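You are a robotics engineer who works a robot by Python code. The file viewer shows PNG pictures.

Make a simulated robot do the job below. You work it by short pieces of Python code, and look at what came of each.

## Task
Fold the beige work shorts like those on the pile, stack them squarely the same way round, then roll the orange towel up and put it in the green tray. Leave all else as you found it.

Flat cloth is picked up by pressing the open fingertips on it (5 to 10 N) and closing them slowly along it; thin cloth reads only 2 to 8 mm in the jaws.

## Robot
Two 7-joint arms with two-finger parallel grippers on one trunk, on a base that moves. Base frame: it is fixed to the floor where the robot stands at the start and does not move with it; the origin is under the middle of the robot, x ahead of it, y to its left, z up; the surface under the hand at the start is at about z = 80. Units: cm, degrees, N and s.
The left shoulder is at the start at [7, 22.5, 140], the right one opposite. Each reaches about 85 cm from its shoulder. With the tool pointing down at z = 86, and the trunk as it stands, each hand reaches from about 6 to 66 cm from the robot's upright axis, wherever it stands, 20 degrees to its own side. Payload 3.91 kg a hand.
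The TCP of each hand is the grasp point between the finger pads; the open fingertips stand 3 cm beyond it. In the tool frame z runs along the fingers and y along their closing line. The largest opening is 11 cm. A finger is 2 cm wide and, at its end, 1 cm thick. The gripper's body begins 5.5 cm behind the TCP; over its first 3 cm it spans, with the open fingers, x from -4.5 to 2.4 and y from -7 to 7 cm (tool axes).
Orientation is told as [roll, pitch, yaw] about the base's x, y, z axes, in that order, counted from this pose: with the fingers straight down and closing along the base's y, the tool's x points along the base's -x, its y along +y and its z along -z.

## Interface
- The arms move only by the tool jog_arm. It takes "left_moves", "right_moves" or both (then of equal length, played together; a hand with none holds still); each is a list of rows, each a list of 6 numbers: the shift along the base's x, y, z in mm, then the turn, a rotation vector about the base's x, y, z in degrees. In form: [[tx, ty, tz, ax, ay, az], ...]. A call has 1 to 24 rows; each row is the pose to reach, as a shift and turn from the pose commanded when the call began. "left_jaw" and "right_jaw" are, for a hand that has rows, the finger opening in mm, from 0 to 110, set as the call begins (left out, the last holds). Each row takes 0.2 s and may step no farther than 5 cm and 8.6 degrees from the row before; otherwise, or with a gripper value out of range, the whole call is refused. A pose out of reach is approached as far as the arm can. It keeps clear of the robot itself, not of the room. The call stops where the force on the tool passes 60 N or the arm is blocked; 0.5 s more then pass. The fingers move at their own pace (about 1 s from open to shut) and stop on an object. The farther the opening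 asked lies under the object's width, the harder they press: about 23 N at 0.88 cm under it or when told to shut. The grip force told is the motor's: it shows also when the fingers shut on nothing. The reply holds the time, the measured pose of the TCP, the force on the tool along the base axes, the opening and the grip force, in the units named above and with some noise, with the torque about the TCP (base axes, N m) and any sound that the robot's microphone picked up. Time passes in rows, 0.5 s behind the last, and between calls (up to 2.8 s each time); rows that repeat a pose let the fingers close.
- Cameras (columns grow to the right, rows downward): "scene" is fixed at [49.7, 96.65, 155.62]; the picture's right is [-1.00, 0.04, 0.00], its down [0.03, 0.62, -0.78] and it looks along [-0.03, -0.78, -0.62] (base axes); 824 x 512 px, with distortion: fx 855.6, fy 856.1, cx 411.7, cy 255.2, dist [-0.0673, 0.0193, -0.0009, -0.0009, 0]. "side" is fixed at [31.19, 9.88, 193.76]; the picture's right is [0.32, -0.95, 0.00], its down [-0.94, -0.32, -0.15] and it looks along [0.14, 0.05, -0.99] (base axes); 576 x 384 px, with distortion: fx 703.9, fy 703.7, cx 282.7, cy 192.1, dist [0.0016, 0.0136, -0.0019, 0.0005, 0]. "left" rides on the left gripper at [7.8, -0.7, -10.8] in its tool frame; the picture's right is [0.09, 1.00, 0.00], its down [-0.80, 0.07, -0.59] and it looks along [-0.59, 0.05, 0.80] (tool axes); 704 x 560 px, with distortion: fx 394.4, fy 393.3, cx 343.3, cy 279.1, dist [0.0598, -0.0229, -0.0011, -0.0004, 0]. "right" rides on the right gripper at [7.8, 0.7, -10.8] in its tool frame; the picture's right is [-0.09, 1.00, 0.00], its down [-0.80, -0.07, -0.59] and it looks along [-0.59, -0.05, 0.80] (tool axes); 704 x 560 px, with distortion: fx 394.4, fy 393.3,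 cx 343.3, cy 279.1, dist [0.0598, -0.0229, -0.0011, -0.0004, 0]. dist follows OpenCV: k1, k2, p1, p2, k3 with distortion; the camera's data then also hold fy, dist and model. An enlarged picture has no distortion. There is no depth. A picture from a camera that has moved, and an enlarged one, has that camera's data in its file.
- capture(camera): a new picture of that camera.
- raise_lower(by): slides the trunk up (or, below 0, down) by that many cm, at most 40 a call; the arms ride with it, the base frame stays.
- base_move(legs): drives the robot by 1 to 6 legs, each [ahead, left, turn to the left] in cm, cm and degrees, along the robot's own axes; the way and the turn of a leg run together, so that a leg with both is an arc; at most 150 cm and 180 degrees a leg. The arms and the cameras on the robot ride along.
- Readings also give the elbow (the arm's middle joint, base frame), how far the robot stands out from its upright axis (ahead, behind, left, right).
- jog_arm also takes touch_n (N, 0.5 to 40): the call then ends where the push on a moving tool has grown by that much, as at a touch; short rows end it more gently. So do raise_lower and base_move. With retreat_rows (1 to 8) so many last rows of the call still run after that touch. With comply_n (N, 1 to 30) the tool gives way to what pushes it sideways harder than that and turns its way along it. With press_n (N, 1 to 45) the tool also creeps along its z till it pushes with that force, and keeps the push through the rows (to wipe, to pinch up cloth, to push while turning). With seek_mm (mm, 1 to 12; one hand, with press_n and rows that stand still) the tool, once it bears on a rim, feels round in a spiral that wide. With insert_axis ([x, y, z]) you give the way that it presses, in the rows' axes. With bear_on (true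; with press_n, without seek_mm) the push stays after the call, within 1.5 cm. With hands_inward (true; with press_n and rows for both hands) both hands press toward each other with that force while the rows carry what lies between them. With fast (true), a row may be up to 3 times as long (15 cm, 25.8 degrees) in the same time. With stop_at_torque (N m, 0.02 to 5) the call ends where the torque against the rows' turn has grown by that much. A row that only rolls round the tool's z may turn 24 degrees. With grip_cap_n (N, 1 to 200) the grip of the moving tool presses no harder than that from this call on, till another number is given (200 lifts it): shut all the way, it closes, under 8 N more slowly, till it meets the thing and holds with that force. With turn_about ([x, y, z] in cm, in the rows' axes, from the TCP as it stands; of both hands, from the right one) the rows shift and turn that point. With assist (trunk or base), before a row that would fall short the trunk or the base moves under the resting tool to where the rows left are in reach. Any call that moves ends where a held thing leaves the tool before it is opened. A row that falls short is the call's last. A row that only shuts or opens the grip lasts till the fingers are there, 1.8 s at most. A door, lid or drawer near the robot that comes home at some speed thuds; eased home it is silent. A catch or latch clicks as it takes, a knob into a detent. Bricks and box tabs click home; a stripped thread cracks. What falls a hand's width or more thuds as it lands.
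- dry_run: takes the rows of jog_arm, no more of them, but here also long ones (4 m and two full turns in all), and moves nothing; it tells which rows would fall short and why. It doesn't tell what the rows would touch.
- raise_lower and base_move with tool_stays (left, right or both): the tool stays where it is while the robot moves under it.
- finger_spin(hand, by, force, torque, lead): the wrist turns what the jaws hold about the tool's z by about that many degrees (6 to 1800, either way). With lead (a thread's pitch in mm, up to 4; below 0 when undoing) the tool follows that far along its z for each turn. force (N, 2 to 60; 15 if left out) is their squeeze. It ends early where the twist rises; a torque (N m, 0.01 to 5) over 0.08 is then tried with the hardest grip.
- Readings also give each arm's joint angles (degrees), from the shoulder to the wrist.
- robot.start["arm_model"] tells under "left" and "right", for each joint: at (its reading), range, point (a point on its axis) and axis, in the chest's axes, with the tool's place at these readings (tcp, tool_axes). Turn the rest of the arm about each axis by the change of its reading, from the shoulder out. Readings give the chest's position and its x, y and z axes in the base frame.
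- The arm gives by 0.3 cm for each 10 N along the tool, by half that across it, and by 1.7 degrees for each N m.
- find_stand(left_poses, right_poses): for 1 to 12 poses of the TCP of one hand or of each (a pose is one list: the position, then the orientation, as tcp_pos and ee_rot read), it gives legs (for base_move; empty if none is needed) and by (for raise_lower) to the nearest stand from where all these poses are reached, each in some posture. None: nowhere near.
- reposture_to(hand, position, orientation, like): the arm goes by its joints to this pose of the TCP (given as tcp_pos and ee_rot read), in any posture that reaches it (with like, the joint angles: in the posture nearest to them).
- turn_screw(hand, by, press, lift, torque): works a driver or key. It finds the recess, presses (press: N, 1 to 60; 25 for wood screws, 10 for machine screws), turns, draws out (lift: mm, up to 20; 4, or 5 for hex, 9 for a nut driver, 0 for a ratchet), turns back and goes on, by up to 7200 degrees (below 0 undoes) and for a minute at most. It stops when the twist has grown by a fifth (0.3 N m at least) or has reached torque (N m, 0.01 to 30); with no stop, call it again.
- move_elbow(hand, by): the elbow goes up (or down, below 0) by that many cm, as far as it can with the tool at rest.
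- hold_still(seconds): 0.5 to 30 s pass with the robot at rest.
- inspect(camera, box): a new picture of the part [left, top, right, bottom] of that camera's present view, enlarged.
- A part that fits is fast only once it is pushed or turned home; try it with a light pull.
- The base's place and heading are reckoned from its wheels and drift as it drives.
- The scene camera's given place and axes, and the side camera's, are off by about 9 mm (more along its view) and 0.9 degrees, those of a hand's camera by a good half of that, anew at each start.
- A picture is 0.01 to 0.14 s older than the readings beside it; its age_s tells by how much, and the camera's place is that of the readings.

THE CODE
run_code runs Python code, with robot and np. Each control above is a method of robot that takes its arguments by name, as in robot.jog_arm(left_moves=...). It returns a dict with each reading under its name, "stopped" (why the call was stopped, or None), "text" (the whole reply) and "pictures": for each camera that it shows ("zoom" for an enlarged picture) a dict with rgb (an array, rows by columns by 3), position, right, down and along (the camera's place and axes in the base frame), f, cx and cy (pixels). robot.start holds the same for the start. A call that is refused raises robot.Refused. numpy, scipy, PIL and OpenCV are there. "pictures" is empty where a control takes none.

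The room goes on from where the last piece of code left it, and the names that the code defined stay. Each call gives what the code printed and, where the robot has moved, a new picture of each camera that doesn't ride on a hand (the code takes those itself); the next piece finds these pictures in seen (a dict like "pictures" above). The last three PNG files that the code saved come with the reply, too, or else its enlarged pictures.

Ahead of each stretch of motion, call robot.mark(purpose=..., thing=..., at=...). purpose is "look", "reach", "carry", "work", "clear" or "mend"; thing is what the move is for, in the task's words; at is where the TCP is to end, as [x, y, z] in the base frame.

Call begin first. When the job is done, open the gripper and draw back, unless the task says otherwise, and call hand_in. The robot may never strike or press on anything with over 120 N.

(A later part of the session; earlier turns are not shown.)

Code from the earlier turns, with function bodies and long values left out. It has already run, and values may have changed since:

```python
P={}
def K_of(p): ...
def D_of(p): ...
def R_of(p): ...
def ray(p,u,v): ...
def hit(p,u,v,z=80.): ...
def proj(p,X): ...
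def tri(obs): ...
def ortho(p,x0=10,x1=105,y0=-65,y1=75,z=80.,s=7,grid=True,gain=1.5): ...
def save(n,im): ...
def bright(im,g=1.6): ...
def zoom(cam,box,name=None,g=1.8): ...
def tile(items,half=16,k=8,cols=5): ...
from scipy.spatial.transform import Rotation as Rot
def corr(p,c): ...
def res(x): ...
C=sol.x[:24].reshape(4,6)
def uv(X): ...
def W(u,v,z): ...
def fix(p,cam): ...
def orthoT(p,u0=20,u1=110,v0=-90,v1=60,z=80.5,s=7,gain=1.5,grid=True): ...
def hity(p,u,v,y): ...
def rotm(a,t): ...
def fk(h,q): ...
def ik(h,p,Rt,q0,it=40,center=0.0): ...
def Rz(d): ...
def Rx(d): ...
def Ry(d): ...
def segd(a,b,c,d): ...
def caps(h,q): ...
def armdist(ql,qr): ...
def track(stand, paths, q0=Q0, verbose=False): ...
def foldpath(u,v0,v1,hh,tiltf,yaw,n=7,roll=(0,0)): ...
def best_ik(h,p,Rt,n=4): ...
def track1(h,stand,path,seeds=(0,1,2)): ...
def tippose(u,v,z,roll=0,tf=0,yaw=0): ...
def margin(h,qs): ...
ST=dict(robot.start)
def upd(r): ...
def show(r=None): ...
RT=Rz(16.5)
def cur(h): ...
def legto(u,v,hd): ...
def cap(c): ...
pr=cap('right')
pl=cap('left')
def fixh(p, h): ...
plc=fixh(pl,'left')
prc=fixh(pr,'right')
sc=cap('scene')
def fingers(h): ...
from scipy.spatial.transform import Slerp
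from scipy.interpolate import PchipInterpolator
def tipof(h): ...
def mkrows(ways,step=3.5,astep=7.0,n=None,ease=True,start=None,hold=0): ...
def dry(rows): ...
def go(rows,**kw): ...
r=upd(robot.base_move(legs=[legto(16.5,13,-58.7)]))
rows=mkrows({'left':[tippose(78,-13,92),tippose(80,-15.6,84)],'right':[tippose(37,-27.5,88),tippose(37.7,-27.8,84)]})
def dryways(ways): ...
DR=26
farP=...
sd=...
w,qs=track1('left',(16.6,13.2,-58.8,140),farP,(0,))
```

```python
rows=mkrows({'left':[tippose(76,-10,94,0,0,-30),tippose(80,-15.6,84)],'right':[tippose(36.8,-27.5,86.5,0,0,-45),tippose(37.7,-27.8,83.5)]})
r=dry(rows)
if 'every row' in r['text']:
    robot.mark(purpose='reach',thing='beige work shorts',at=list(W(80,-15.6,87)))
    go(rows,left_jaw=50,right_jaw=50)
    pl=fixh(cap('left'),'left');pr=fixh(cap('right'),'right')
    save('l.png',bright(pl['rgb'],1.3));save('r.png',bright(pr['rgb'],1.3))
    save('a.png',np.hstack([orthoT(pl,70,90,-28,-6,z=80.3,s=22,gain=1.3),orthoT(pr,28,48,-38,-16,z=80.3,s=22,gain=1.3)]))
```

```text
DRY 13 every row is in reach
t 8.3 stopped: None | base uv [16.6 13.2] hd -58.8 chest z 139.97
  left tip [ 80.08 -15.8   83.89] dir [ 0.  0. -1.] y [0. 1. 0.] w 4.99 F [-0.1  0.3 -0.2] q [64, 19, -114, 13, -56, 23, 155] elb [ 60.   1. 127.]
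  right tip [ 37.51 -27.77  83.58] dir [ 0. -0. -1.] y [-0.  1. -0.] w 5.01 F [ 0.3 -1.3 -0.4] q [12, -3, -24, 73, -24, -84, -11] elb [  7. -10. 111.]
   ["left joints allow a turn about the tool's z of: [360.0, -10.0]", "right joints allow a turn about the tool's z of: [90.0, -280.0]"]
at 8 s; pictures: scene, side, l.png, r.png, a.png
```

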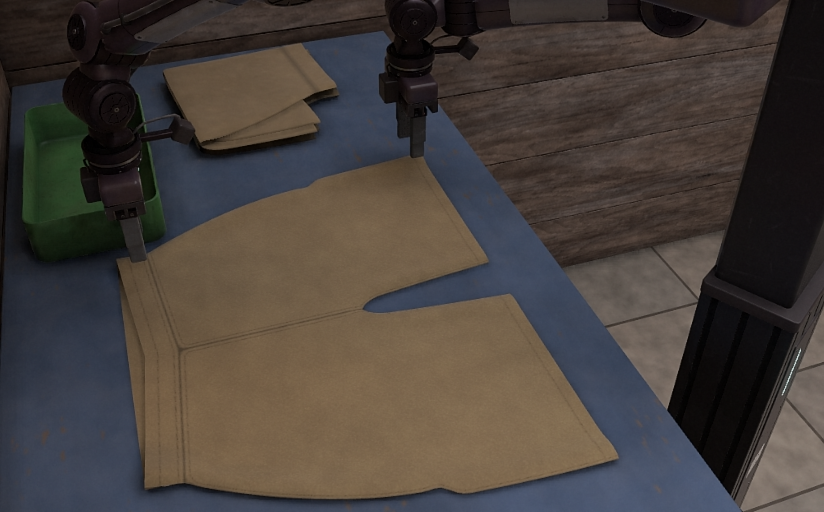

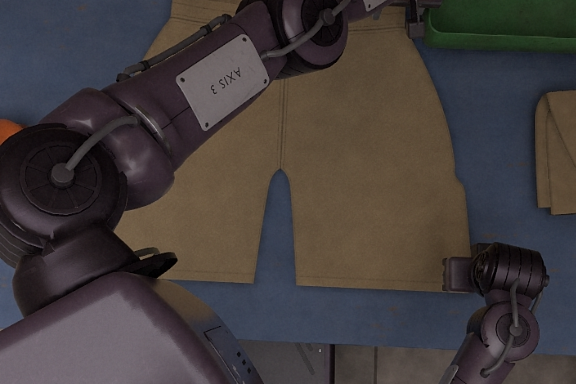

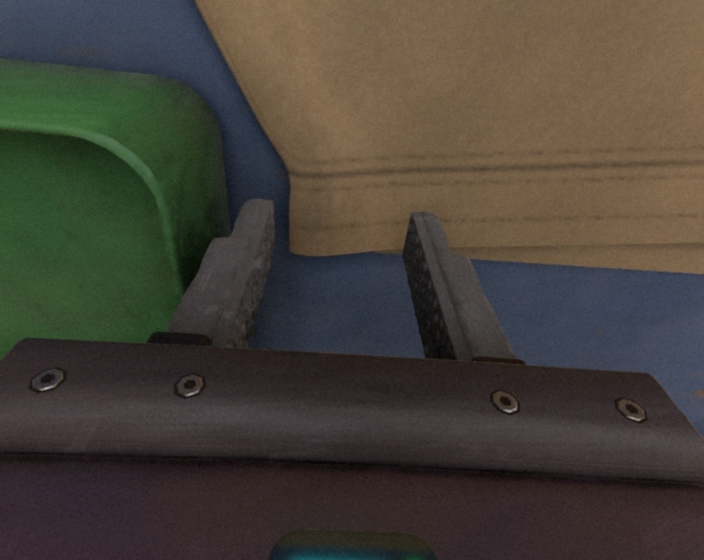

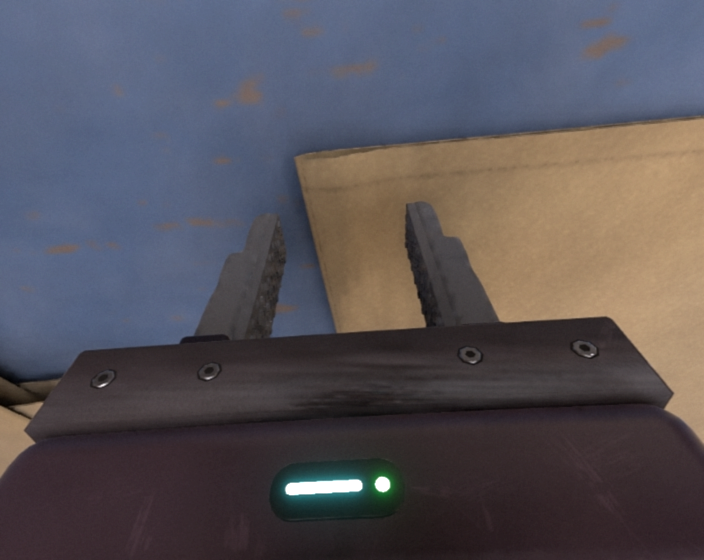

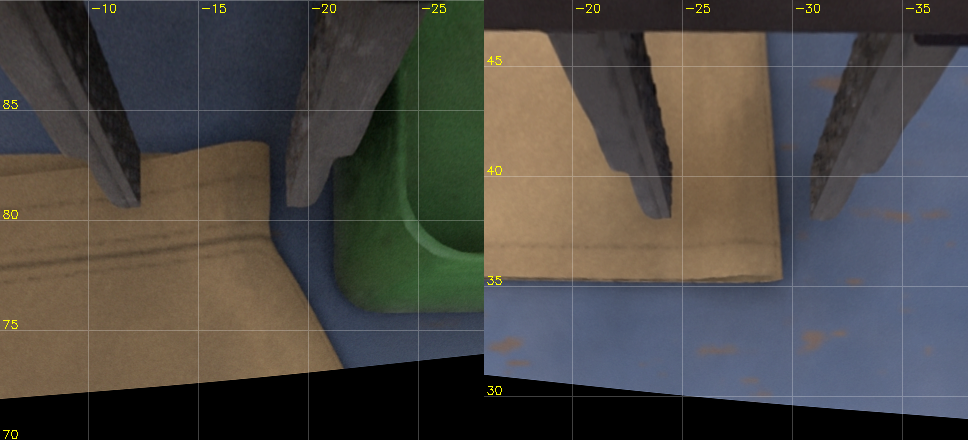

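```python
robot.mark(purpose='reach',thing='beige work shorts',at=list(W(80.3,-15.2,83.2)))
rows=mkrows({'left':[tippose(80.3,-15.2,81.1)],'right':[tippose(37.7,-26.4,81.1)]},step=1.2)
r=dry(rows)
go(rows)
still=lambda n:[[0,0,0,0,0,0]]*n
r=upd(robot.jog_arm(left_moves=still(5),right_moves=still(5),press_n=7));show(r)
def hands(g=1.3):
    global pl,pr
    pl=fixh(cap('left'),'left');pr=fixh(cap('right'),'right')
    save('l.png',bright(pl['rgb'],g));save('r.png',bright(pr['rgb'],g))
hands()
```

```text
DRY 4 every row is in reach
t 10.3 stopped: None | base uv [16.6 13.2] hd -58.8 chest z 139.97
  left tip [ 80.15 -14.83  81.21] dir [-0.  0. -1.] y [-0.01  1.    0.  ] w 4.99 F [-0.3  0.8 -1.3] q [62, 18, -130, 14, -44, 34, 169] elb [ 59.   2. 125.]
  right tip [ 37.66 -26.4   81.12] dir [ 0. -0. -1.] y [-0.  1. -0.] w 5.01 F [-0.5 -0.6  0.3] q [12, -2, -28, 69, -22, -80, -10] elb [  6. -10. 111.]
   ["left joints allow a turn about the tool's z of: [360.0, 0.0]", "right joints allow a turn about the tool's z of: [80.0, -280.0]"]
t 11.1 stopped: None | base uv [16.6 13.2] hd -58.8 chest z 139.97
  left tip [ 80.07 -14.91  80.7 ] dir [-0.  0. -1.] y [-0.  1.  0.] w 4.99 F [-0.9  0.7  0.2] q [61, 17, -134, 11, -42, 38, 173] elb [ 58.   2. 125.]
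  right tip [ 37.73 -26.43  80.56] dir [ 0. -0. -1.] y [-0.  1. -0.] w 5.01 F [-0.2  0.1  0.6] q [12, -2, -28, 68, -21, -79, -10] elb [  7. -10. 111.]
   ['left hand out of reach, approached as far as the arm can: row 2 (row 2: joint 7 at its end (1 is at the shoulder); short by 0.0 cm and 0.0 degrees)', "left joints allow a turn about the tool's z of: [360.0, 0.0]", "right joints allow a turn about the tool's z of: [70.0, -280.0]"]
at 11 s; pictures: scene, side, l.png, r.png
```

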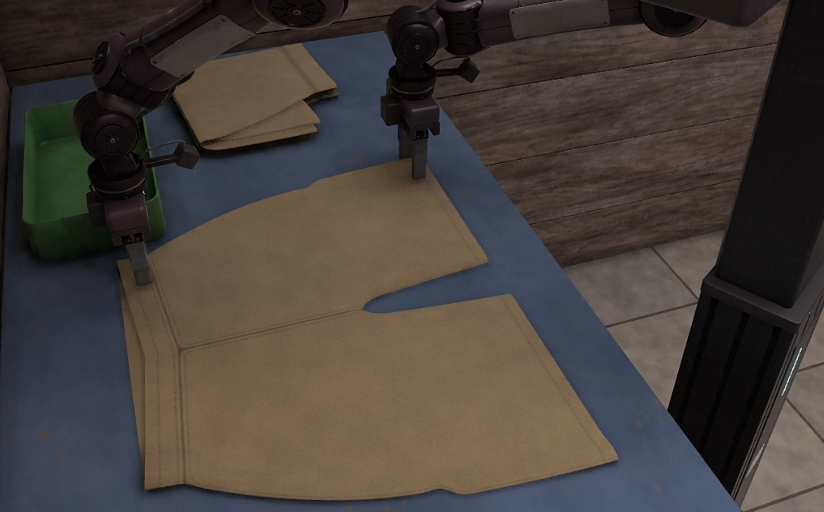

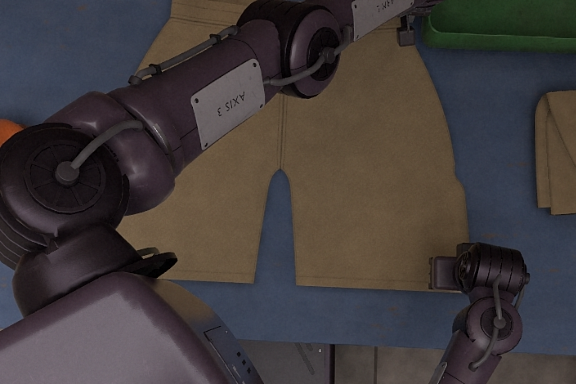

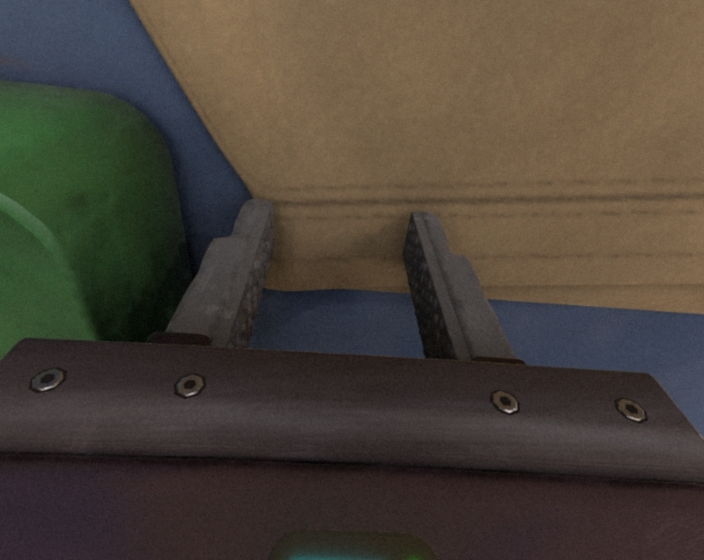

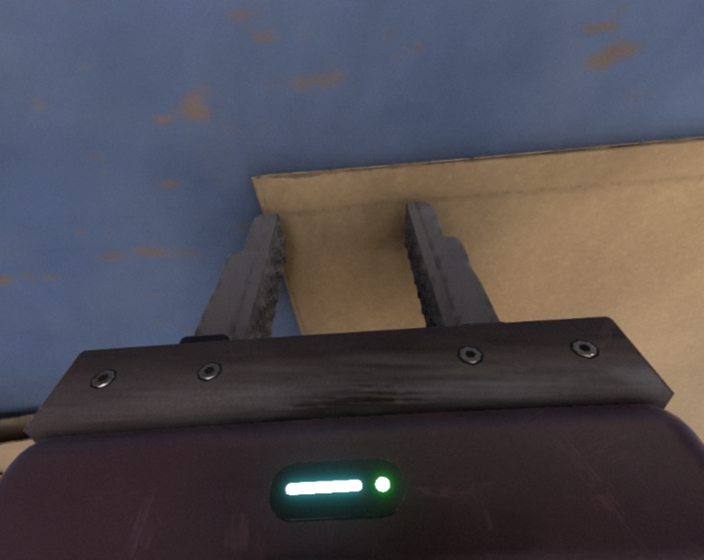

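```python
r=upd(robot.raise_lower(by=-5,tool_stays='both'));show(r)
DR=30
farP=[tippose(80.2,-15,80.0),tippose(80.2,-12.7,80.0),tippose(80,-12,85,10),tippose(80,-11.5,87,20),tippose(80,15-DR,81.5,35),tippose(80,19-DR,86,35)]
nearP=[tippose(37.7,-26.4,80),tippose(37.7,-24,80),tippose(37.7,-21,89,12,7),tippose(37.7,-14,93,25,15),tippose(37.7,27-DR,81.5,35,15),tippose(37.7,31-DR,86,35,15)]
dryways({'left':farP,'right':nearP})
```

```text
t 13.4 stopped: None | base uv [16.6 13.2] hd -58.8 chest z 135.68
  left tip [ 80.28 -14.88  80.65] dir [-0.  0. -1.] y [-0.  1.  0.] w 4.99 F [-1.2 -0.5 -1.1] q [63, 18, -82, 2, -64, 0, 131] elb [ 59.   1. 123.]
  right tip [ 37.7  -26.38  80.66] dir [ 0. -0. -1.] y [-0.  1. -0.] w 5.01 F [-0.3 -0.7 -0.5] q [10, -3, -25, 77, -22, -87, -11] elb [  6.  -9. 106.]
   ['left hand out of reach, approached as far as the arm can: row 1']
DRY every row is in reach
at 13 s; pictures: scene, side
```

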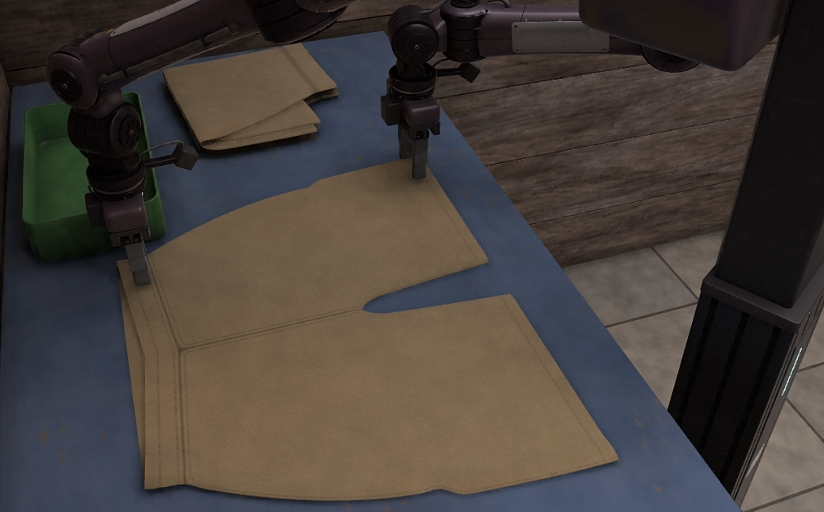

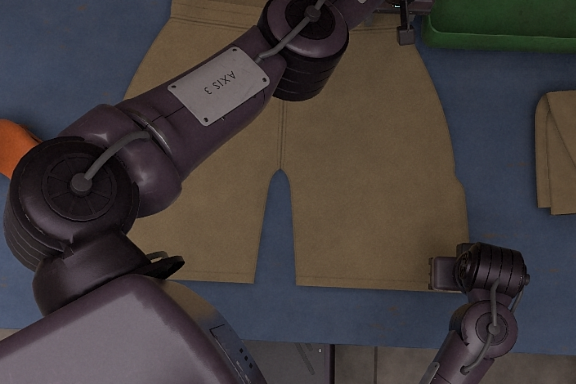

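```python
r=upd(robot.jog_arm(left_moves=still(5),right_moves=still(5),press_n=7));show(r)
hands()
```

```text
t 14.6 stopped: None | base uv [16.6 13.2] hd -58.8 chest z 135.16
  left tip [ 80.17 -14.96  80.31] dir [-0.  0. -1.] y [-0.01  1.    0.  ] w 4.99 F [ 0.6 -0.5  7.9] q [63, 21, -84, 7, -64, 0, 134] elb [ 60.   1. 122.]
  right tip [ 37.71 -26.37  80.21] dir [ 0.  0. -1.] y [-0.  1.  0.] w 5.04 F [0.5 1.7 6.5] q [10, -4, -25, 77, -22, -87, -11] elb [  7.  -9. 106.]
   ["left joints allow a turn about the tool's z of: [360.0, -30.0]", "right joints allow a turn about the tool's z of: [100.0, -290.0]"]
at 15 s; pictures: scene, side, l.png, r.png
```

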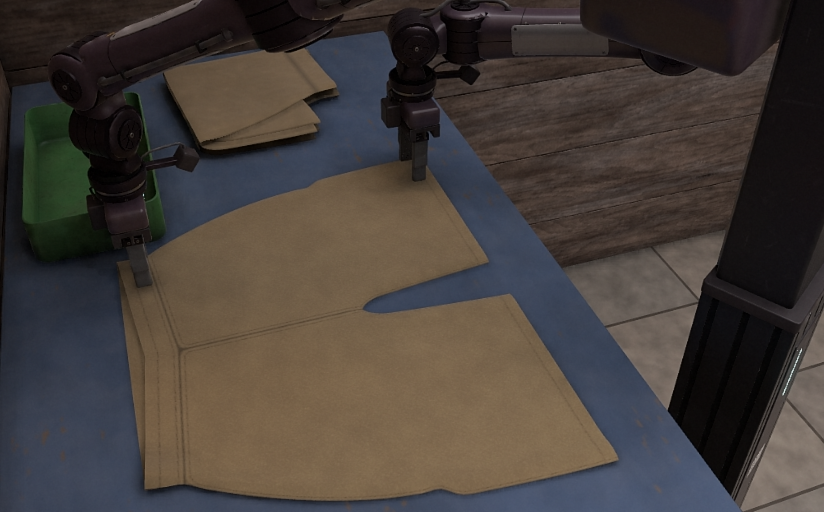

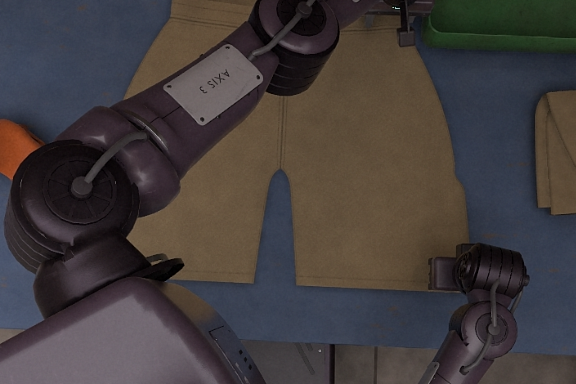

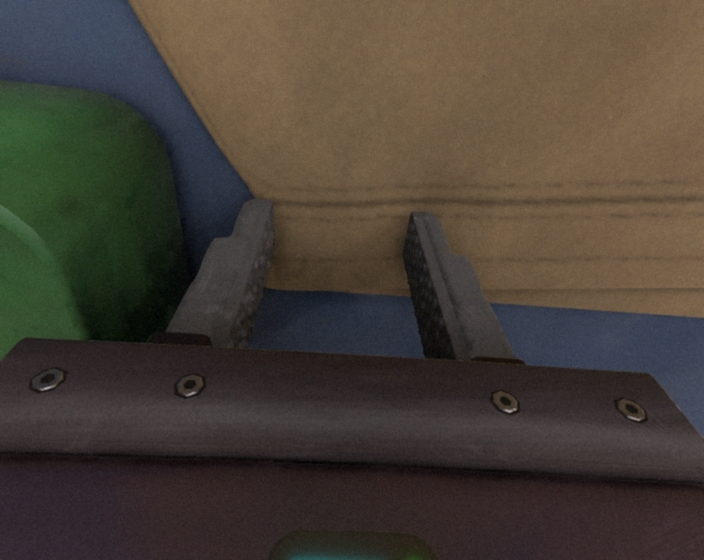

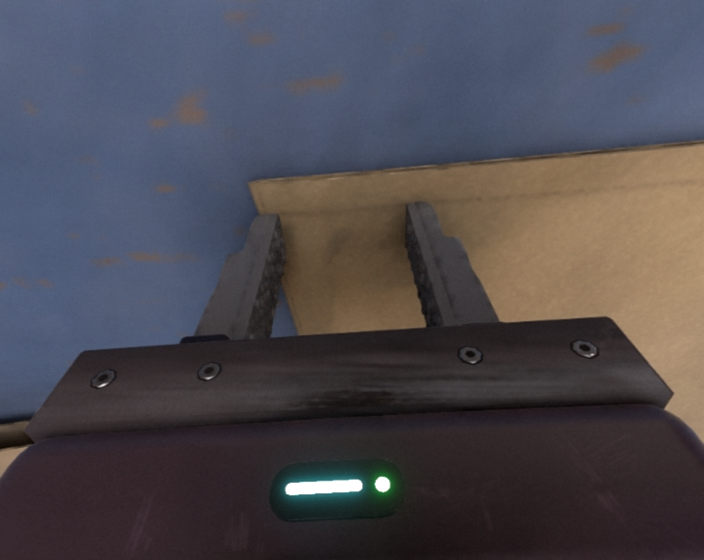

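```python
def shiftrows(d,fr): return [list(map(float,np.r_[RT@np.array(d,float)*10*f,0,0,0])) for f in fr]
robot.mark(purpose='work',thing='beige work shorts',at=list(W(37.7,-24.3,83.2)))
r=upd(robot.jog_arm(right_moves=shiftrows([0,2.1,0],[0.1,0.3,0.5,0.7,0.9,1,1,1]),right_jaw=0,press_n=7,grip_cap_n=7.5));show(r)
print(r['right_grasp_force'])
hands();zoom('scene',[370,120,470,200],'a.png',2)
```

```text
t 16.7 stopped: None | base uv [16.6 13.2] hd -58.8 chest z 135.16
  left tip [ 80.17 -14.96  80.31] dir [-0.  0. -1.] y [-0.01  1.    0.  ] w 4.99 F [ 0.7 -0.6  7.5] q [63, 21, -84, 7, -64, 0, 134] elb [ 60.   2. 122.]
  right tip [ 37.75 -24.34  80.2 ] dir [ 0.  0. -1.] y [-0.  1.  0.] w 2.42 F [-0.4 -1.6  7.2] q [8, -3, -27, 79, -22, -87, -10] elb [  6.  -8. 106.]
   ["right joints allow a turn about the tool's z of: [110.0, -290.0]"]
0.5
at 17 s; pictures: scene, side, l.png, r.png, a.png
```

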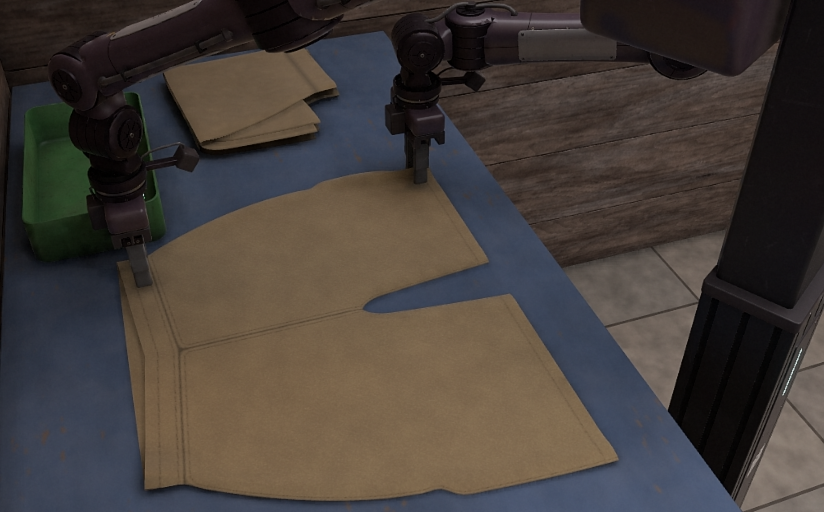

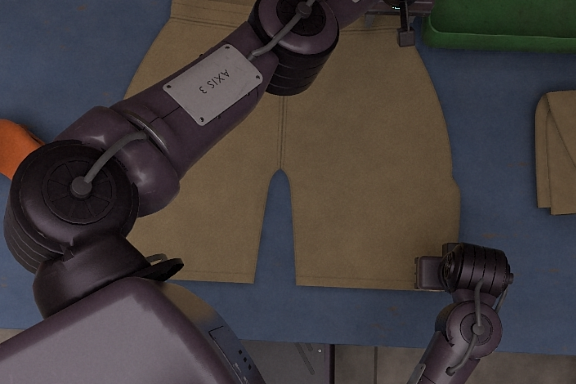

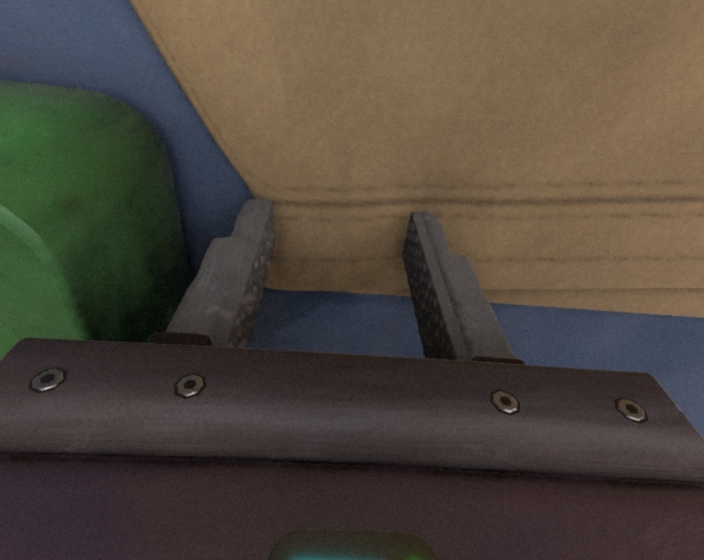

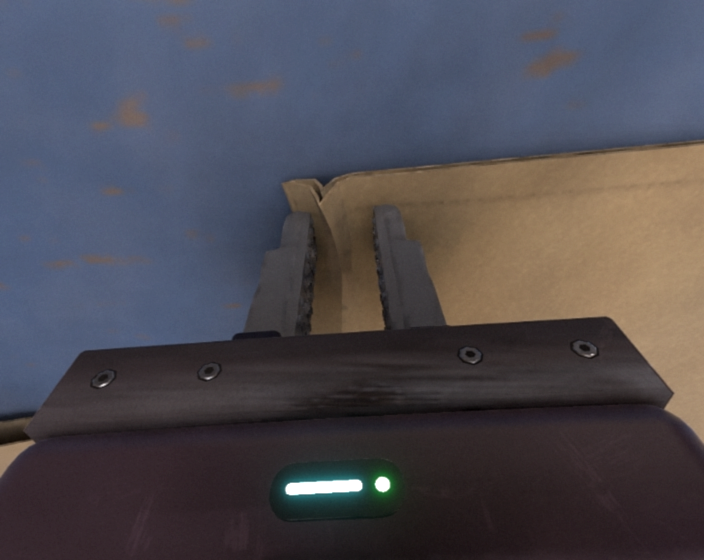

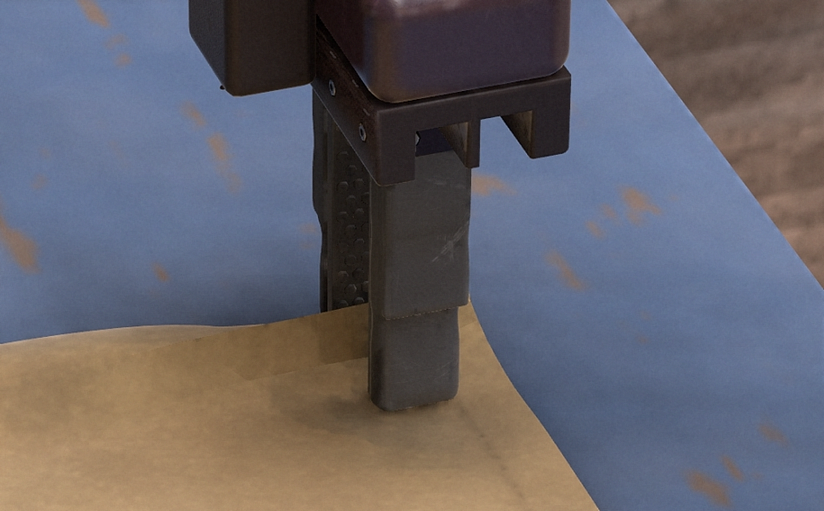

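```python
robot.mark(purpose='work',thing='beige work shorts',at=list(W(80.2,-12.8,83.3)))
fr=list(np.clip((np.arange(18)+0.5)/16,0,1))
r=upd(robot.jog_arm(left_moves=shiftrows([0,2.1,0],fr),left_jaw=0,press_n=7,grip_cap_n=7.5));show(r)
print(r['left_grasp_force'],r['right_grasp_force'])
hands()
```

```text
t 22.4 stopped: None | base uv [16.6 13.2] hd -58.8 chest z 135.16
  left tip [ 80.13 -14.43  80.37] dir [-0.02  0.01 -1.  ] y [-0.    1.    0.01] w 0.6 F [-1.3 -2.   2.9] q [63, 21, -81, 7, -66, -1, 132] elb [ 60.   2. 122.]
  right tip [ 37.79 -24.39  80.22] dir [ 0.  0. -1.] y [-0.  1.  0.] w 0.55 F [ 0.7 -1.1  5.7] q [8, -3, -27, 79, -22, -87, -10] elb [  6.  -8. 106.]
   ['left hand out of reach, approached as far as the arm can: row 5 (row 5: joint 4 at its end (1 is at the shoulder); short by 0.0 cm and 0.0 degrees)', "left joints allow a turn about the tool's z of: [290.0, -40.0]"]
18.0 8.2
at 23 s; pictures: scene, side, l.png, r.png
```

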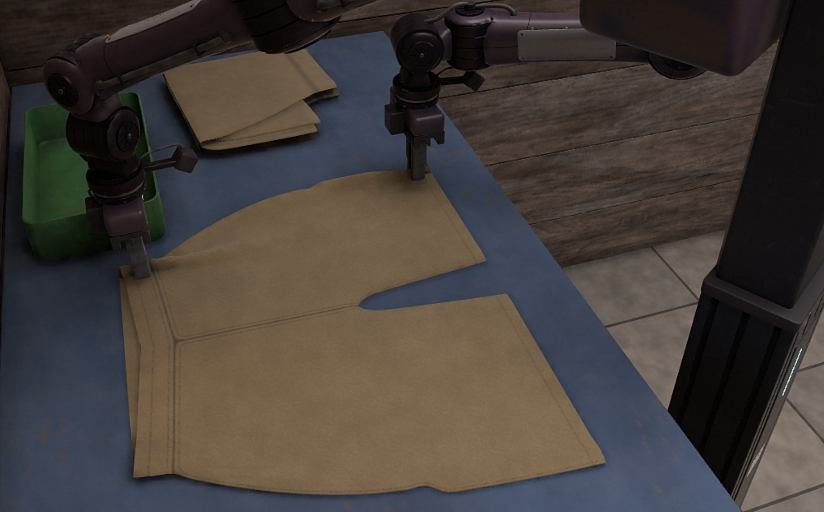

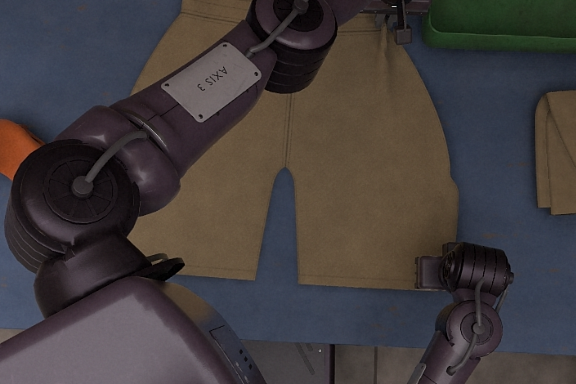

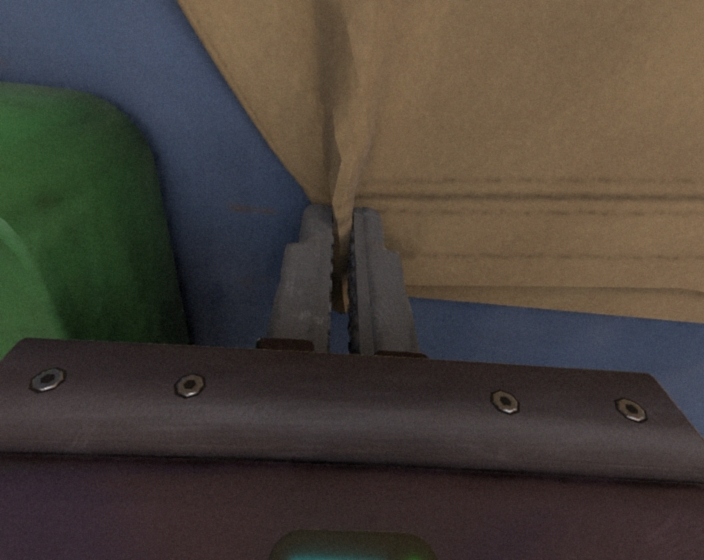

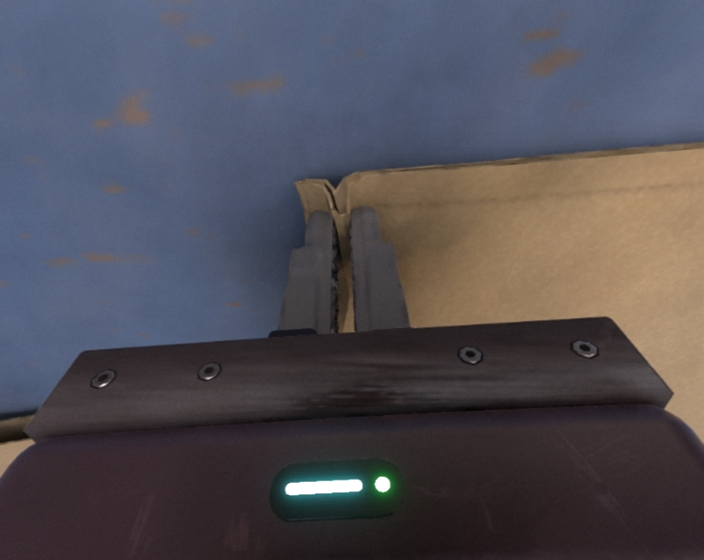

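```python
sc=cap('scene');sd=cap('side')
save('a.png',orthoT(sc,u0=25,u1=90,v0=-35,v1=40,z=80.3,s=13))
for n,px in {'WL':(134,477),'Lout':(605,462),'Lin':(508,294),'crotch':(358,305),'WC':(175,340),'Rin':(485,261)}.items(): print(n,uv(hit(sc,*px,80.3)).round(1))
print(proj(sc,fingers('left')),proj(sc,fingers('right')))
zoom('scene',[100,230,200,300],'b.png',2)
```

```text
WL [84.5 18.6 80.3]
Lout [37.  33.2 80.3]
Lin [35.7  5.2 80.3]
crotch [54.7  0.8 80.3]
WC [77.7 -0.5 80.3]
Rin [35.8 -2.  80.3]
[[143.515206   277.87845177]
 [142.27887651 270.60671587]] [[417.48301407 179.51306694]
 [414.06490427 174.23245462]]
at 23 s; pictures: a.png, b.png
```

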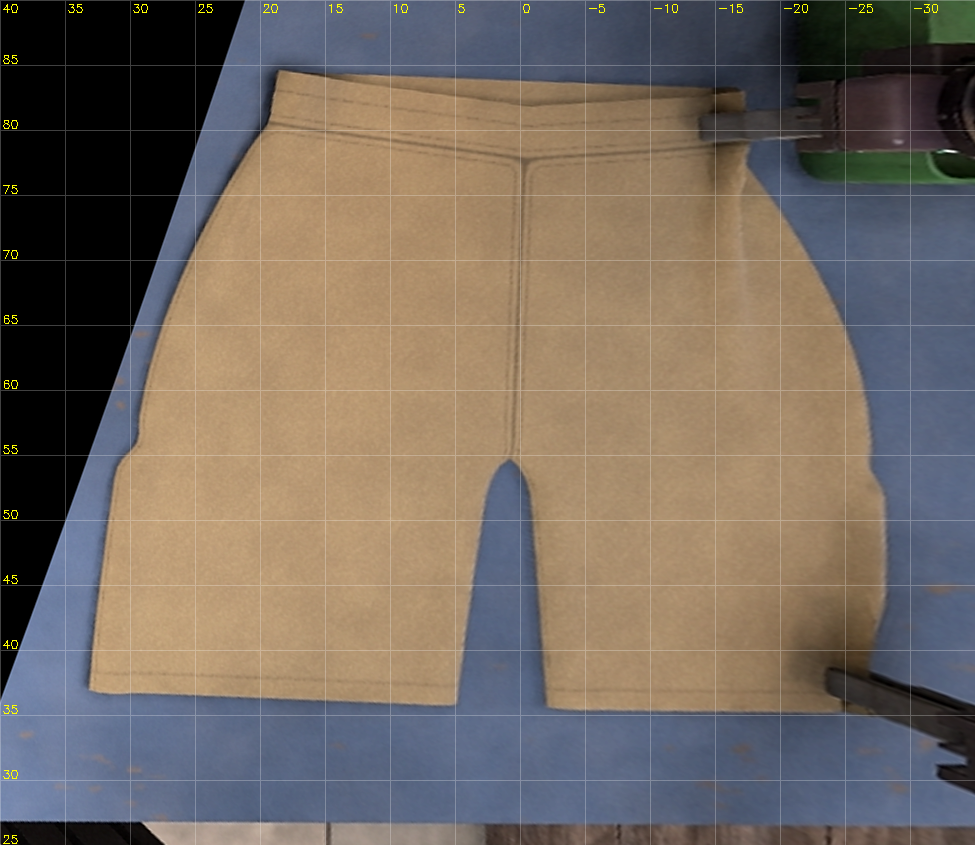

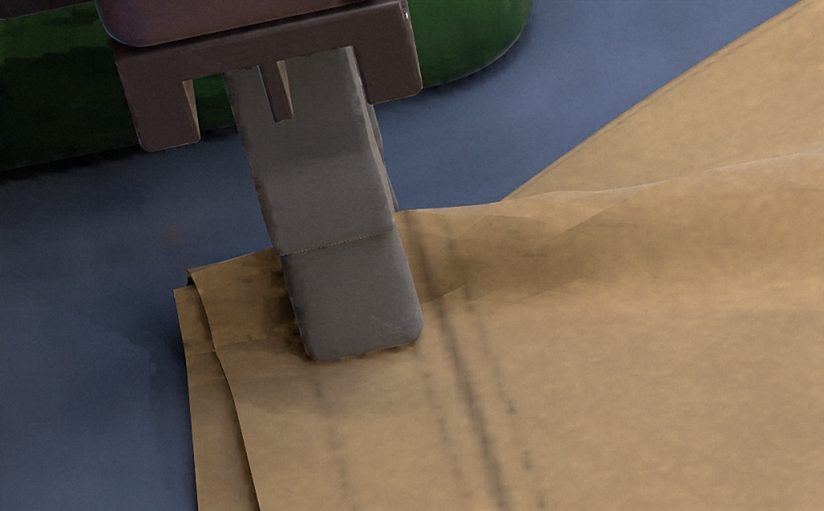

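```python
for DR in (21,):
  for rl,tf in [(35,15),(25,20),(20,28),(35,28)]:
    farP=[tippose(80.3,-13,85,10),tippose(80.7,-10.5,88,20),tippose(81.7,12.9-DR,81.5,35),tippose(81.7,17-DR,86,35)]
    nearP=[tippose(38,-21,88,10,7),tippose(38.3,-12,94,20,15),tippose(38.8,19-DR,90,rl,tf),tippose(39.2,27.4-DR,81.5,rl,tf),tippose(39.2,31-DR,85,rl,tf)]
    print(DR,rl,tf);dryways({'right':nearP})
dryways({'left':farP})
farP=[tippose(80.3,-12,86,12),tippose(80.7,-7,90.5,25),tippose(80.7,-21,90.5,25),tippose(81.7,12.9-28,81.5,35),tippose(81.7,17-28,86,35)]
nearP=[tippose(38,-21,88,10,7),tippose(38.3,-13,95,25,10),tippose(38.8,21-28,90,30,10),tippose(39.2,27.4-28,81.5,35,10),tippose(39.2,31-28,85,35,10)]
dryways({'left':farP,'right':nearP})
```

```text
21 35 15
DRY right hand would fall short: row 4, 5 (row 4: the arm would meet the robot's body; short by 4.5 cm and 0.0 degrees; no clear posture reaches the last pose from here; it does with the base 0.0 cm ahead and 10.0 to the left; it does with the tool turned by [27.0, 12.0, 6.0] degrees about the base axes; with assist the robot looks for a place from which the rows are in reach)
21 25 20
DRY right hand would fall short: row 5 (row 5: the arm would meet the robot's body; short by 3.1 cm and 0.0 degrees; no clear posture reaches the last pose from here; it does with the base 0.0 cm ahead and 10.0 to the left; it does with the tool turned by [6.0, 14.0, -1.0] degrees about the base axes; with assist the robot looks for a place from which the rows are in reach)
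21 20 28
DRY every row is in reach
21 35 28
DRY right hand would fall short: row 4, 5 (row 4: the arm would meet the robot's body; short by 2.6 cm and 0.0 degrees; no clear posture reaches the last pose from here; it does with the base 0.0 cm ahead and 10.0 to the left; it does with the tool turned by [11.0, 27.0, -4.0] degrees about the base axes; with assist the robot looks for a place from which the rows are in reach)
DRY every row is in reach
DRY right hand would fall short: row 5 (row 5: the arm would meet the robot's body; short by 2.5 cm and 0.0 degrees; no clear posture reaches the last pose from here; it does with the base 7.1 cm ahead and 7.1 to the left; it does with the tool turned by [14.0, 6.0, 2.0] degrees about the base axes; with assist the robot looks for a place from which the rows are in reach)
at 23 s; pictures: scene, side
```

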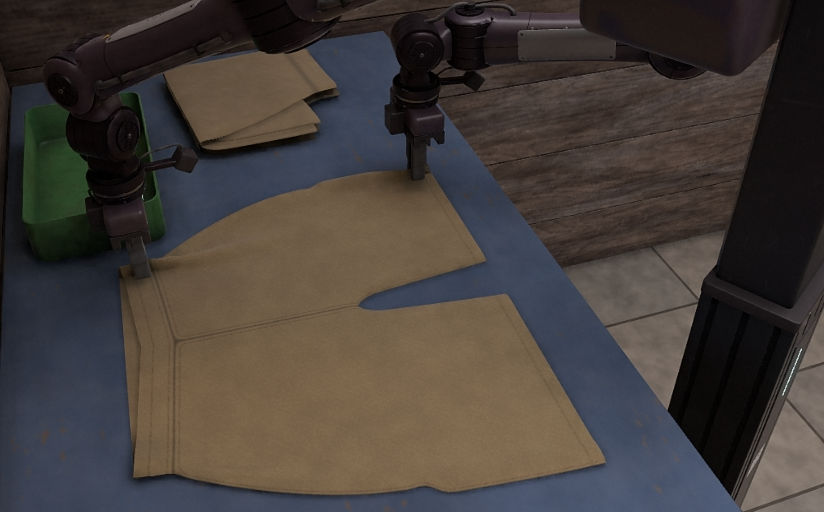

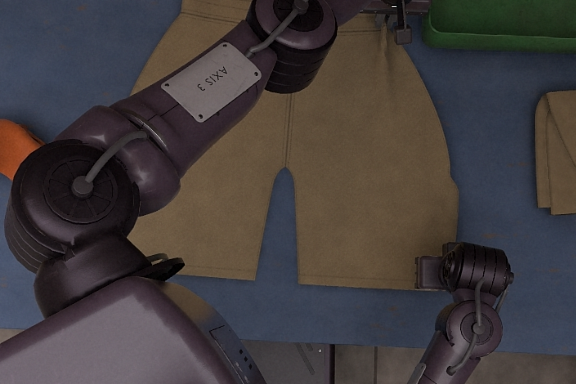

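```python
def Q(): return {h:np.array(ST[h+'_joint angles']) for h in('left','right')}
def trk(h,stand,path,q):
    su,sv,sh,cz=stand;Rb=Rz(sh);o=np.array([su,sv,cz])+Rb@[0.5,0,0];w=0;qs=[]
    for p,Rt in path:
        q,e=ik(h,Rb.T@(np.array(p)-o),Rb.T@Rt,q,it=60,center=0.3);w=max(w,e);qs.append(q)
    return w,qs
farP=[tippose(80.7,7,90.5,25),tippose(81.7,12.9,81.5,35),tippose(81.7,17,86,35)]
nearP=[tippose(38.3,6,96,25,12),tippose(38.8,19,90,25,15),tippose(39.2,27.4,81.5,25,15),tippose(39.2,31,85,25,15)]
for st in [(16.6,34,-58,135),(17,35,-50,135),(17,35,-42,135),(17,35,-35,135),(14,38,-45,135),(12,40,-45,135),(16.6,44,-58,135)]:
    a=trk('left',st,farP,Q()['left']);b=trk('right',st,nearP,Q()['right'])
    Rb=Rz(st[2])
    print(st,round(a[0],1),round(b[0],1),a[1][1].round(),b[1][2].round(),'near rel',(Rb.T@(nearP[2][0]-[st[0],st[1],0])).round(0),'R elbow',fk('right',b[1][2])[2][3].round(),'wrist',fk('right',b[1][2])[2][4].round())
```

```text
(16.6, 34, -58, 135) 0.0 0.0 [ 15.  57. -32.  62. -42.   6. 125.] [  26.   -7. -111.   85.  -12.  -92.   62.] near rel [16. 16. 84.] R elbow [ 19. -17. -27.] wrist [ 10.   9. -33.]
(17, 35, -50, 135) 0.0 0.0 [ 32.  47. -44.  54. -45.   3. 122.] [  26.   -1. -107.   89.  -16.  -95.   68.] near rel [19. 12. 84.] R elbow [ 19. -20. -27.] wrist [ 13.   7. -32.]
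(17, 35, -42, 135) 0.0 0.0 [ 43.  34. -51.  43. -48.   2. 116.] [  25.    3. -103.   91.  -18.  -97.   74.] near rel [20. 10. 84.] R elbow [ 19. -22. -27.] wrist [ 14.   6. -33.]
(17, 35, -35, 135) 0.0 0.0 [ 52.  21. -56.  27. -50.   4. 110.] [ 23.   6. -99.  93. -20. -99.  78.] near rel [21.  7. 84.] R elbow [ 18. -24. -28.] wrist [ 15.   4. -33.]
(14, 38, -45, 135) 0.0 0.0 [ 52.  28. -57.  22. -49.  10. 112.] [  27.    3. -101.   89.  -13.  -93.   64.] near rel [24. 11. 84.] R elbow [ 20. -22. -27.] wrist [ 17.   6. -33.]
(12, 40, -45, 135) 0.0 0.0 [  60.   18. -105.    8.  -25.   40.  150.] [ 28.   3. -98.  88. -10. -91.  58.] near rel [27. 11. 84.] R elbow [ 20. -22. -27.] wrist [ 19.   6. -33.]
(16.6, 44, -58, 135) 0.0 0.0 [ 35.  44. -43.  47. -44.   2. 124.] [  31.    6. -104.   93.   -8.  -87.   51.] near rel [25. 10. 84.] R elbow [ 22. -24. -26.] wrist [ 17.   3. -32.]
at 23 s; pictures: none, as the robot has not moved
```

```python
rows=mkrows({'left':[tippose(80.3,-12.3,86,12),tippose(80.7,-7,90.5,25)],'right':[tippose(38,-20,89,12,6),tippose(38.3,-9,97,25,12)]},step=2.6)
r=dry(rows)
if 'every row' in r['text']:
    robot.mark(purpose='work',thing='beige work shorts',at=list(W(81.7,12.9,84)))
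    go(rows,left_jaw=0,right_jaw=0,grip_cap_n=200)
    print(ST['left_grasp_force'],ST['right_grasp_force'])
    hands()
```

```text
DRY 11 every row is in reach
t 26.4 stopped: None | base uv [16.6 13.2] hd -58.8 chest z 135.19
  left tip [80.6  -6.92 90.35] dir [ 0.01 -0.43 -0.9 ] y [ 0.    0.9  -0.43] w 0.53 F [-1.5  0.  -0.3] q [18, 71, -33, 82, -52, -3, 144] elb [ 66.  29. 125.]
  right tip [38.18 -8.94 96.61] dir [ 0.2  -0.41 -0.89] y [ 0.01  0.91 -0.42] w 0.46 F [-0.2 -1.6 -2.3] q [15, 10, -70, 116, -32, -108, 40] elb [  2. -13. 106.]
   ["left joints allow a turn about the tool's z of: [320.0, -60.0]", "right joints allow a turn about the tool's z of: [180.0, 0.0]"]
23.0 23.0
at 27 s; pictures: scene, side, l.png, r.png
```

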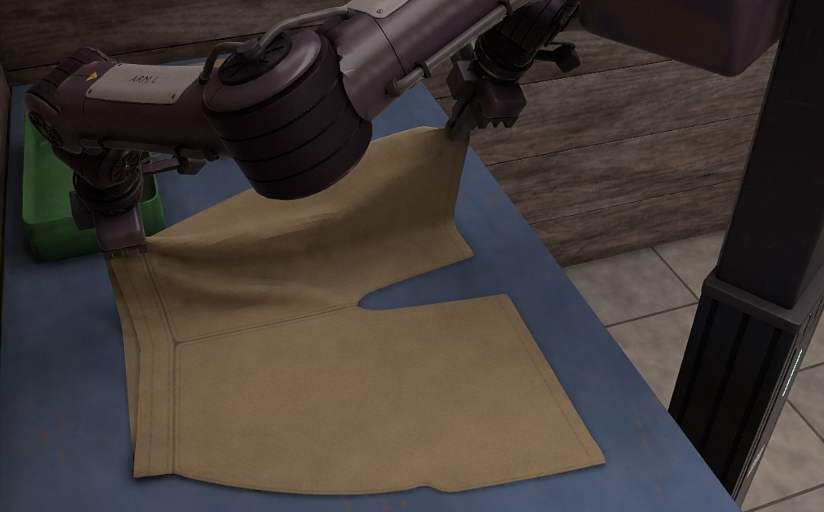

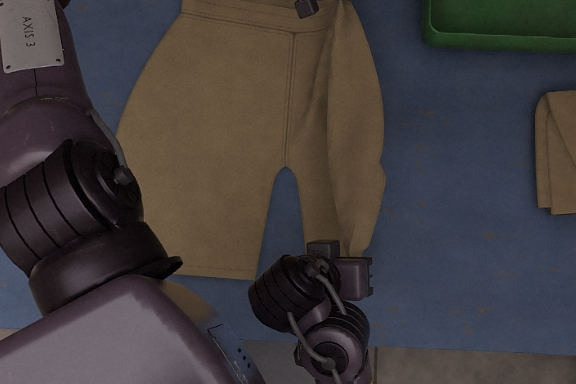

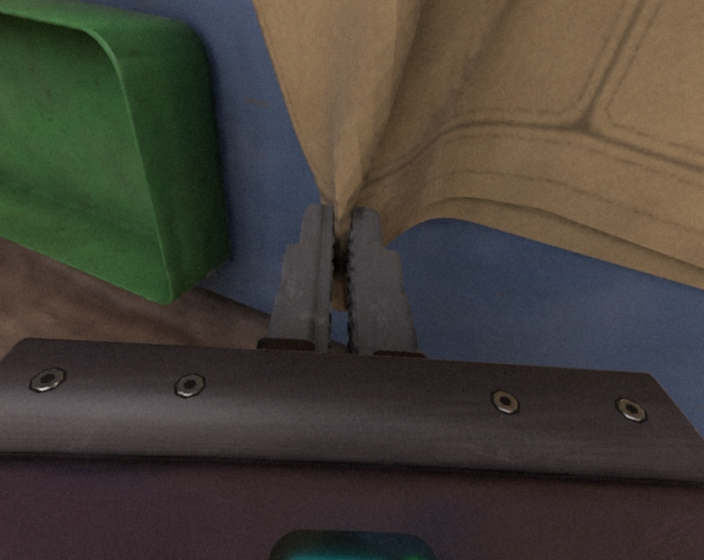

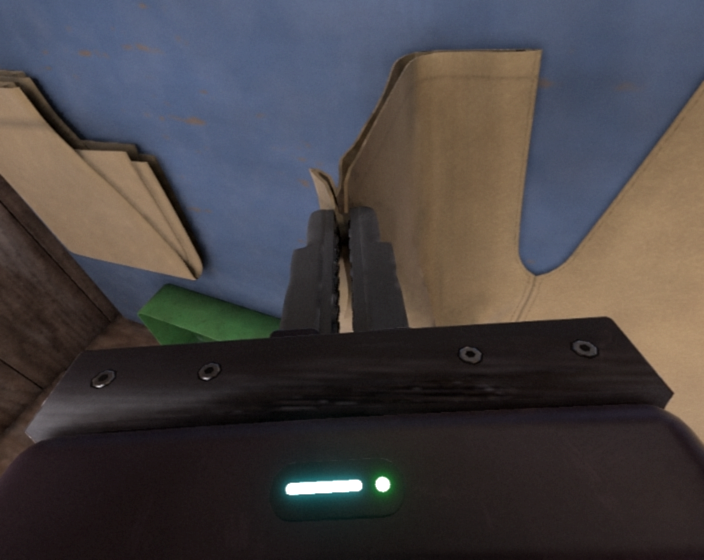

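```python
r=upd(robot.base_move(legs=[legto(16.9,26.7,-58.8)]));show(r)
r=upd(robot.base_move(legs=[legto(17,37,-43)],tool_stays='both'));show(r)
hands()
```

```text
t 28.6 stopped: None | base uv [16.5 27.1] hd -59.0 chest z 135.19
  left tip [80.98  6.54 90.32] dir [ 0.01 -0.43 -0.9 ] y [ 0.    0.9  -0.43] w 0.53 F [-1.8 -1.1  0.9] q [18, 71, -33, 82, -52, -3, 144] elb [ 66.  43. 125.]
  right tip [38.61  4.61 96.62] dir [ 0.2  -0.41 -0.89] y [ 0.01  0.91 -0.42] w 0.46 F [-0.2  0.5 -3.1] q [15, 10, -70, 116, -32, -108, 40] elb [  3.   1. 106.]
t 31.9 stopped: None | base uv [17.1 36.9] hd -42.7 chest z 135.19
  left tip [80.99  6.65 90.31] dir [ 0.01 -0.42 -0.91] y [-0.    0.91 -0.42] w 0.53 F [-1.4  0.3 -0.6] q [54, 27, -47, 45, -62, -20, 126] elb [ 63.  42. 120.]
  right tip [38.56  4.57 96.62] dir [ 0.21 -0.41 -0.89] y [-0.    0.91 -0.42] w 0.46 F [ 1.2 -0.1 -1.6] q [3, 27, -45, 128, -26, -101, 29] elb [  1.   5. 108.]
at 32 s; pictures: scene, side, l.png, r.png
```

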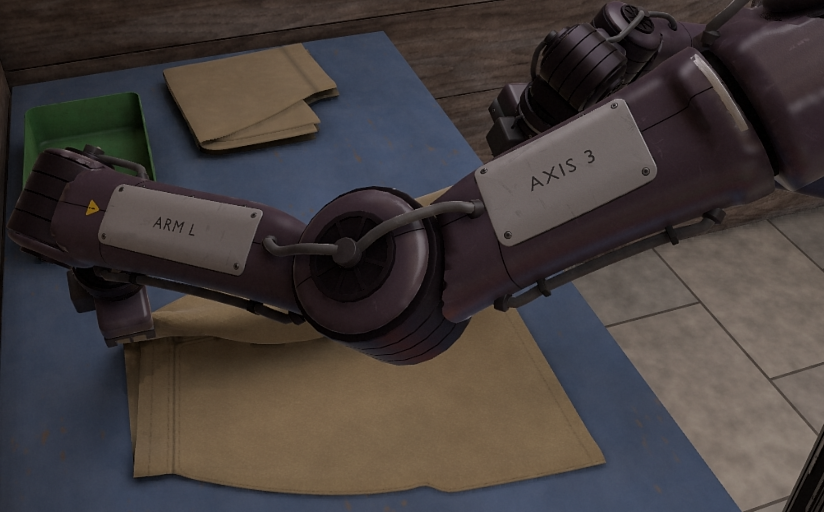

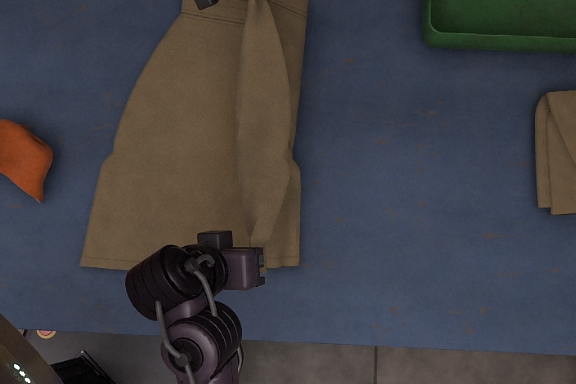

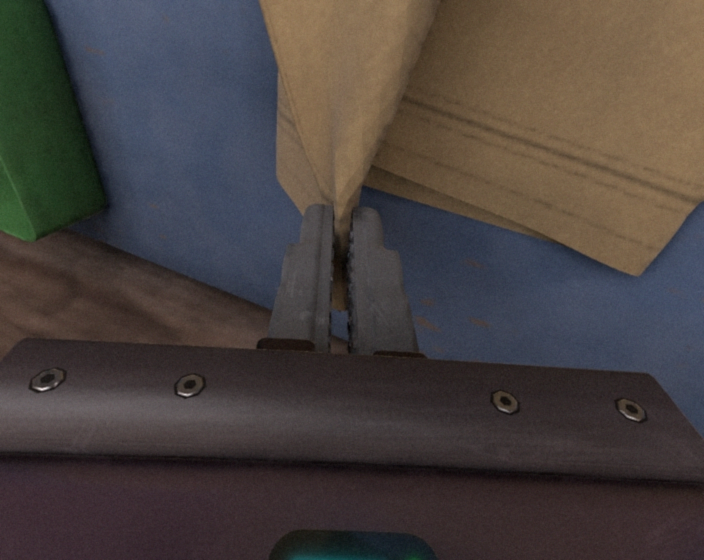

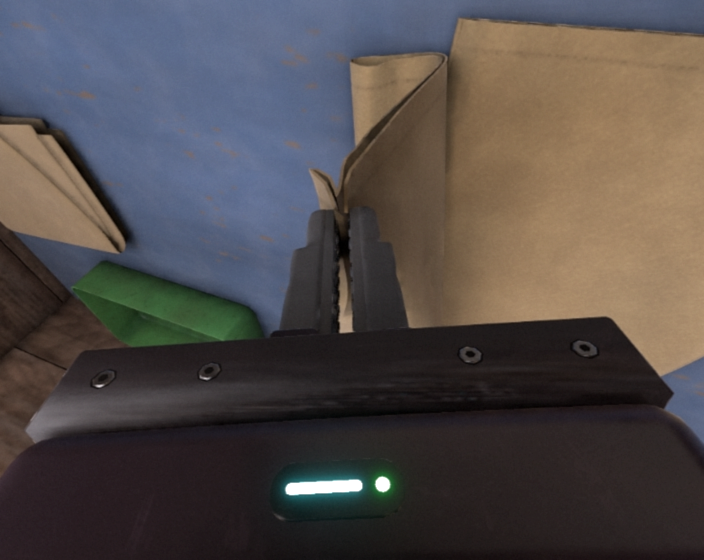

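```python
rows=mkrows({'left':[tippose(81.3,10,87,35,0,-3),tippose(81.7,12.6,82.8,42,0,-3)],'right':[tippose(38.9,18,91,32,12,-3),tippose(39.2,26.6,82.8,35,12,-3)]},step=2.6)
r=dry(rows)
if 'every row' in r['text']:
    go(rows)
    hands()
    sd=cap('side');save('a.png',orthoT(sd,u0=25,u1=90,v0=-15,v1=50,z=80.8,s=13))
```

```text
DRY 12 every row is in reach
t 34.9 stopped: None | base uv [17.1 36.9] hd -42.7 chest z 135.19
  left tip [81.62 12.73 82.72] dir [-0.   -0.67 -0.74] y [ 0.05  0.74 -0.67] w 0.53 F [-3.3 -0.7  0.2] q [38, 35, -42, 46, -47, 4, 109] elb [ 61.  49. 116.]
  right tip [39.35 26.54 82.79] dir [ 0.21 -0.56 -0.8 ] y [ 0.05  0.82 -0.56] w 0.46 F [ 2.1 -3.  -1. ] q [24, 0, -101, 88, -26, -106, 80] elb [ 17.   9. 108.]
   ["left joints allow a turn about the tool's z of: [350.0, -290.0]", "right joints allow a turn about the tool's z of: [150.0, -50.0]"]
at 35 s; pictures: scene, side, l.png, r.png, a.png
```

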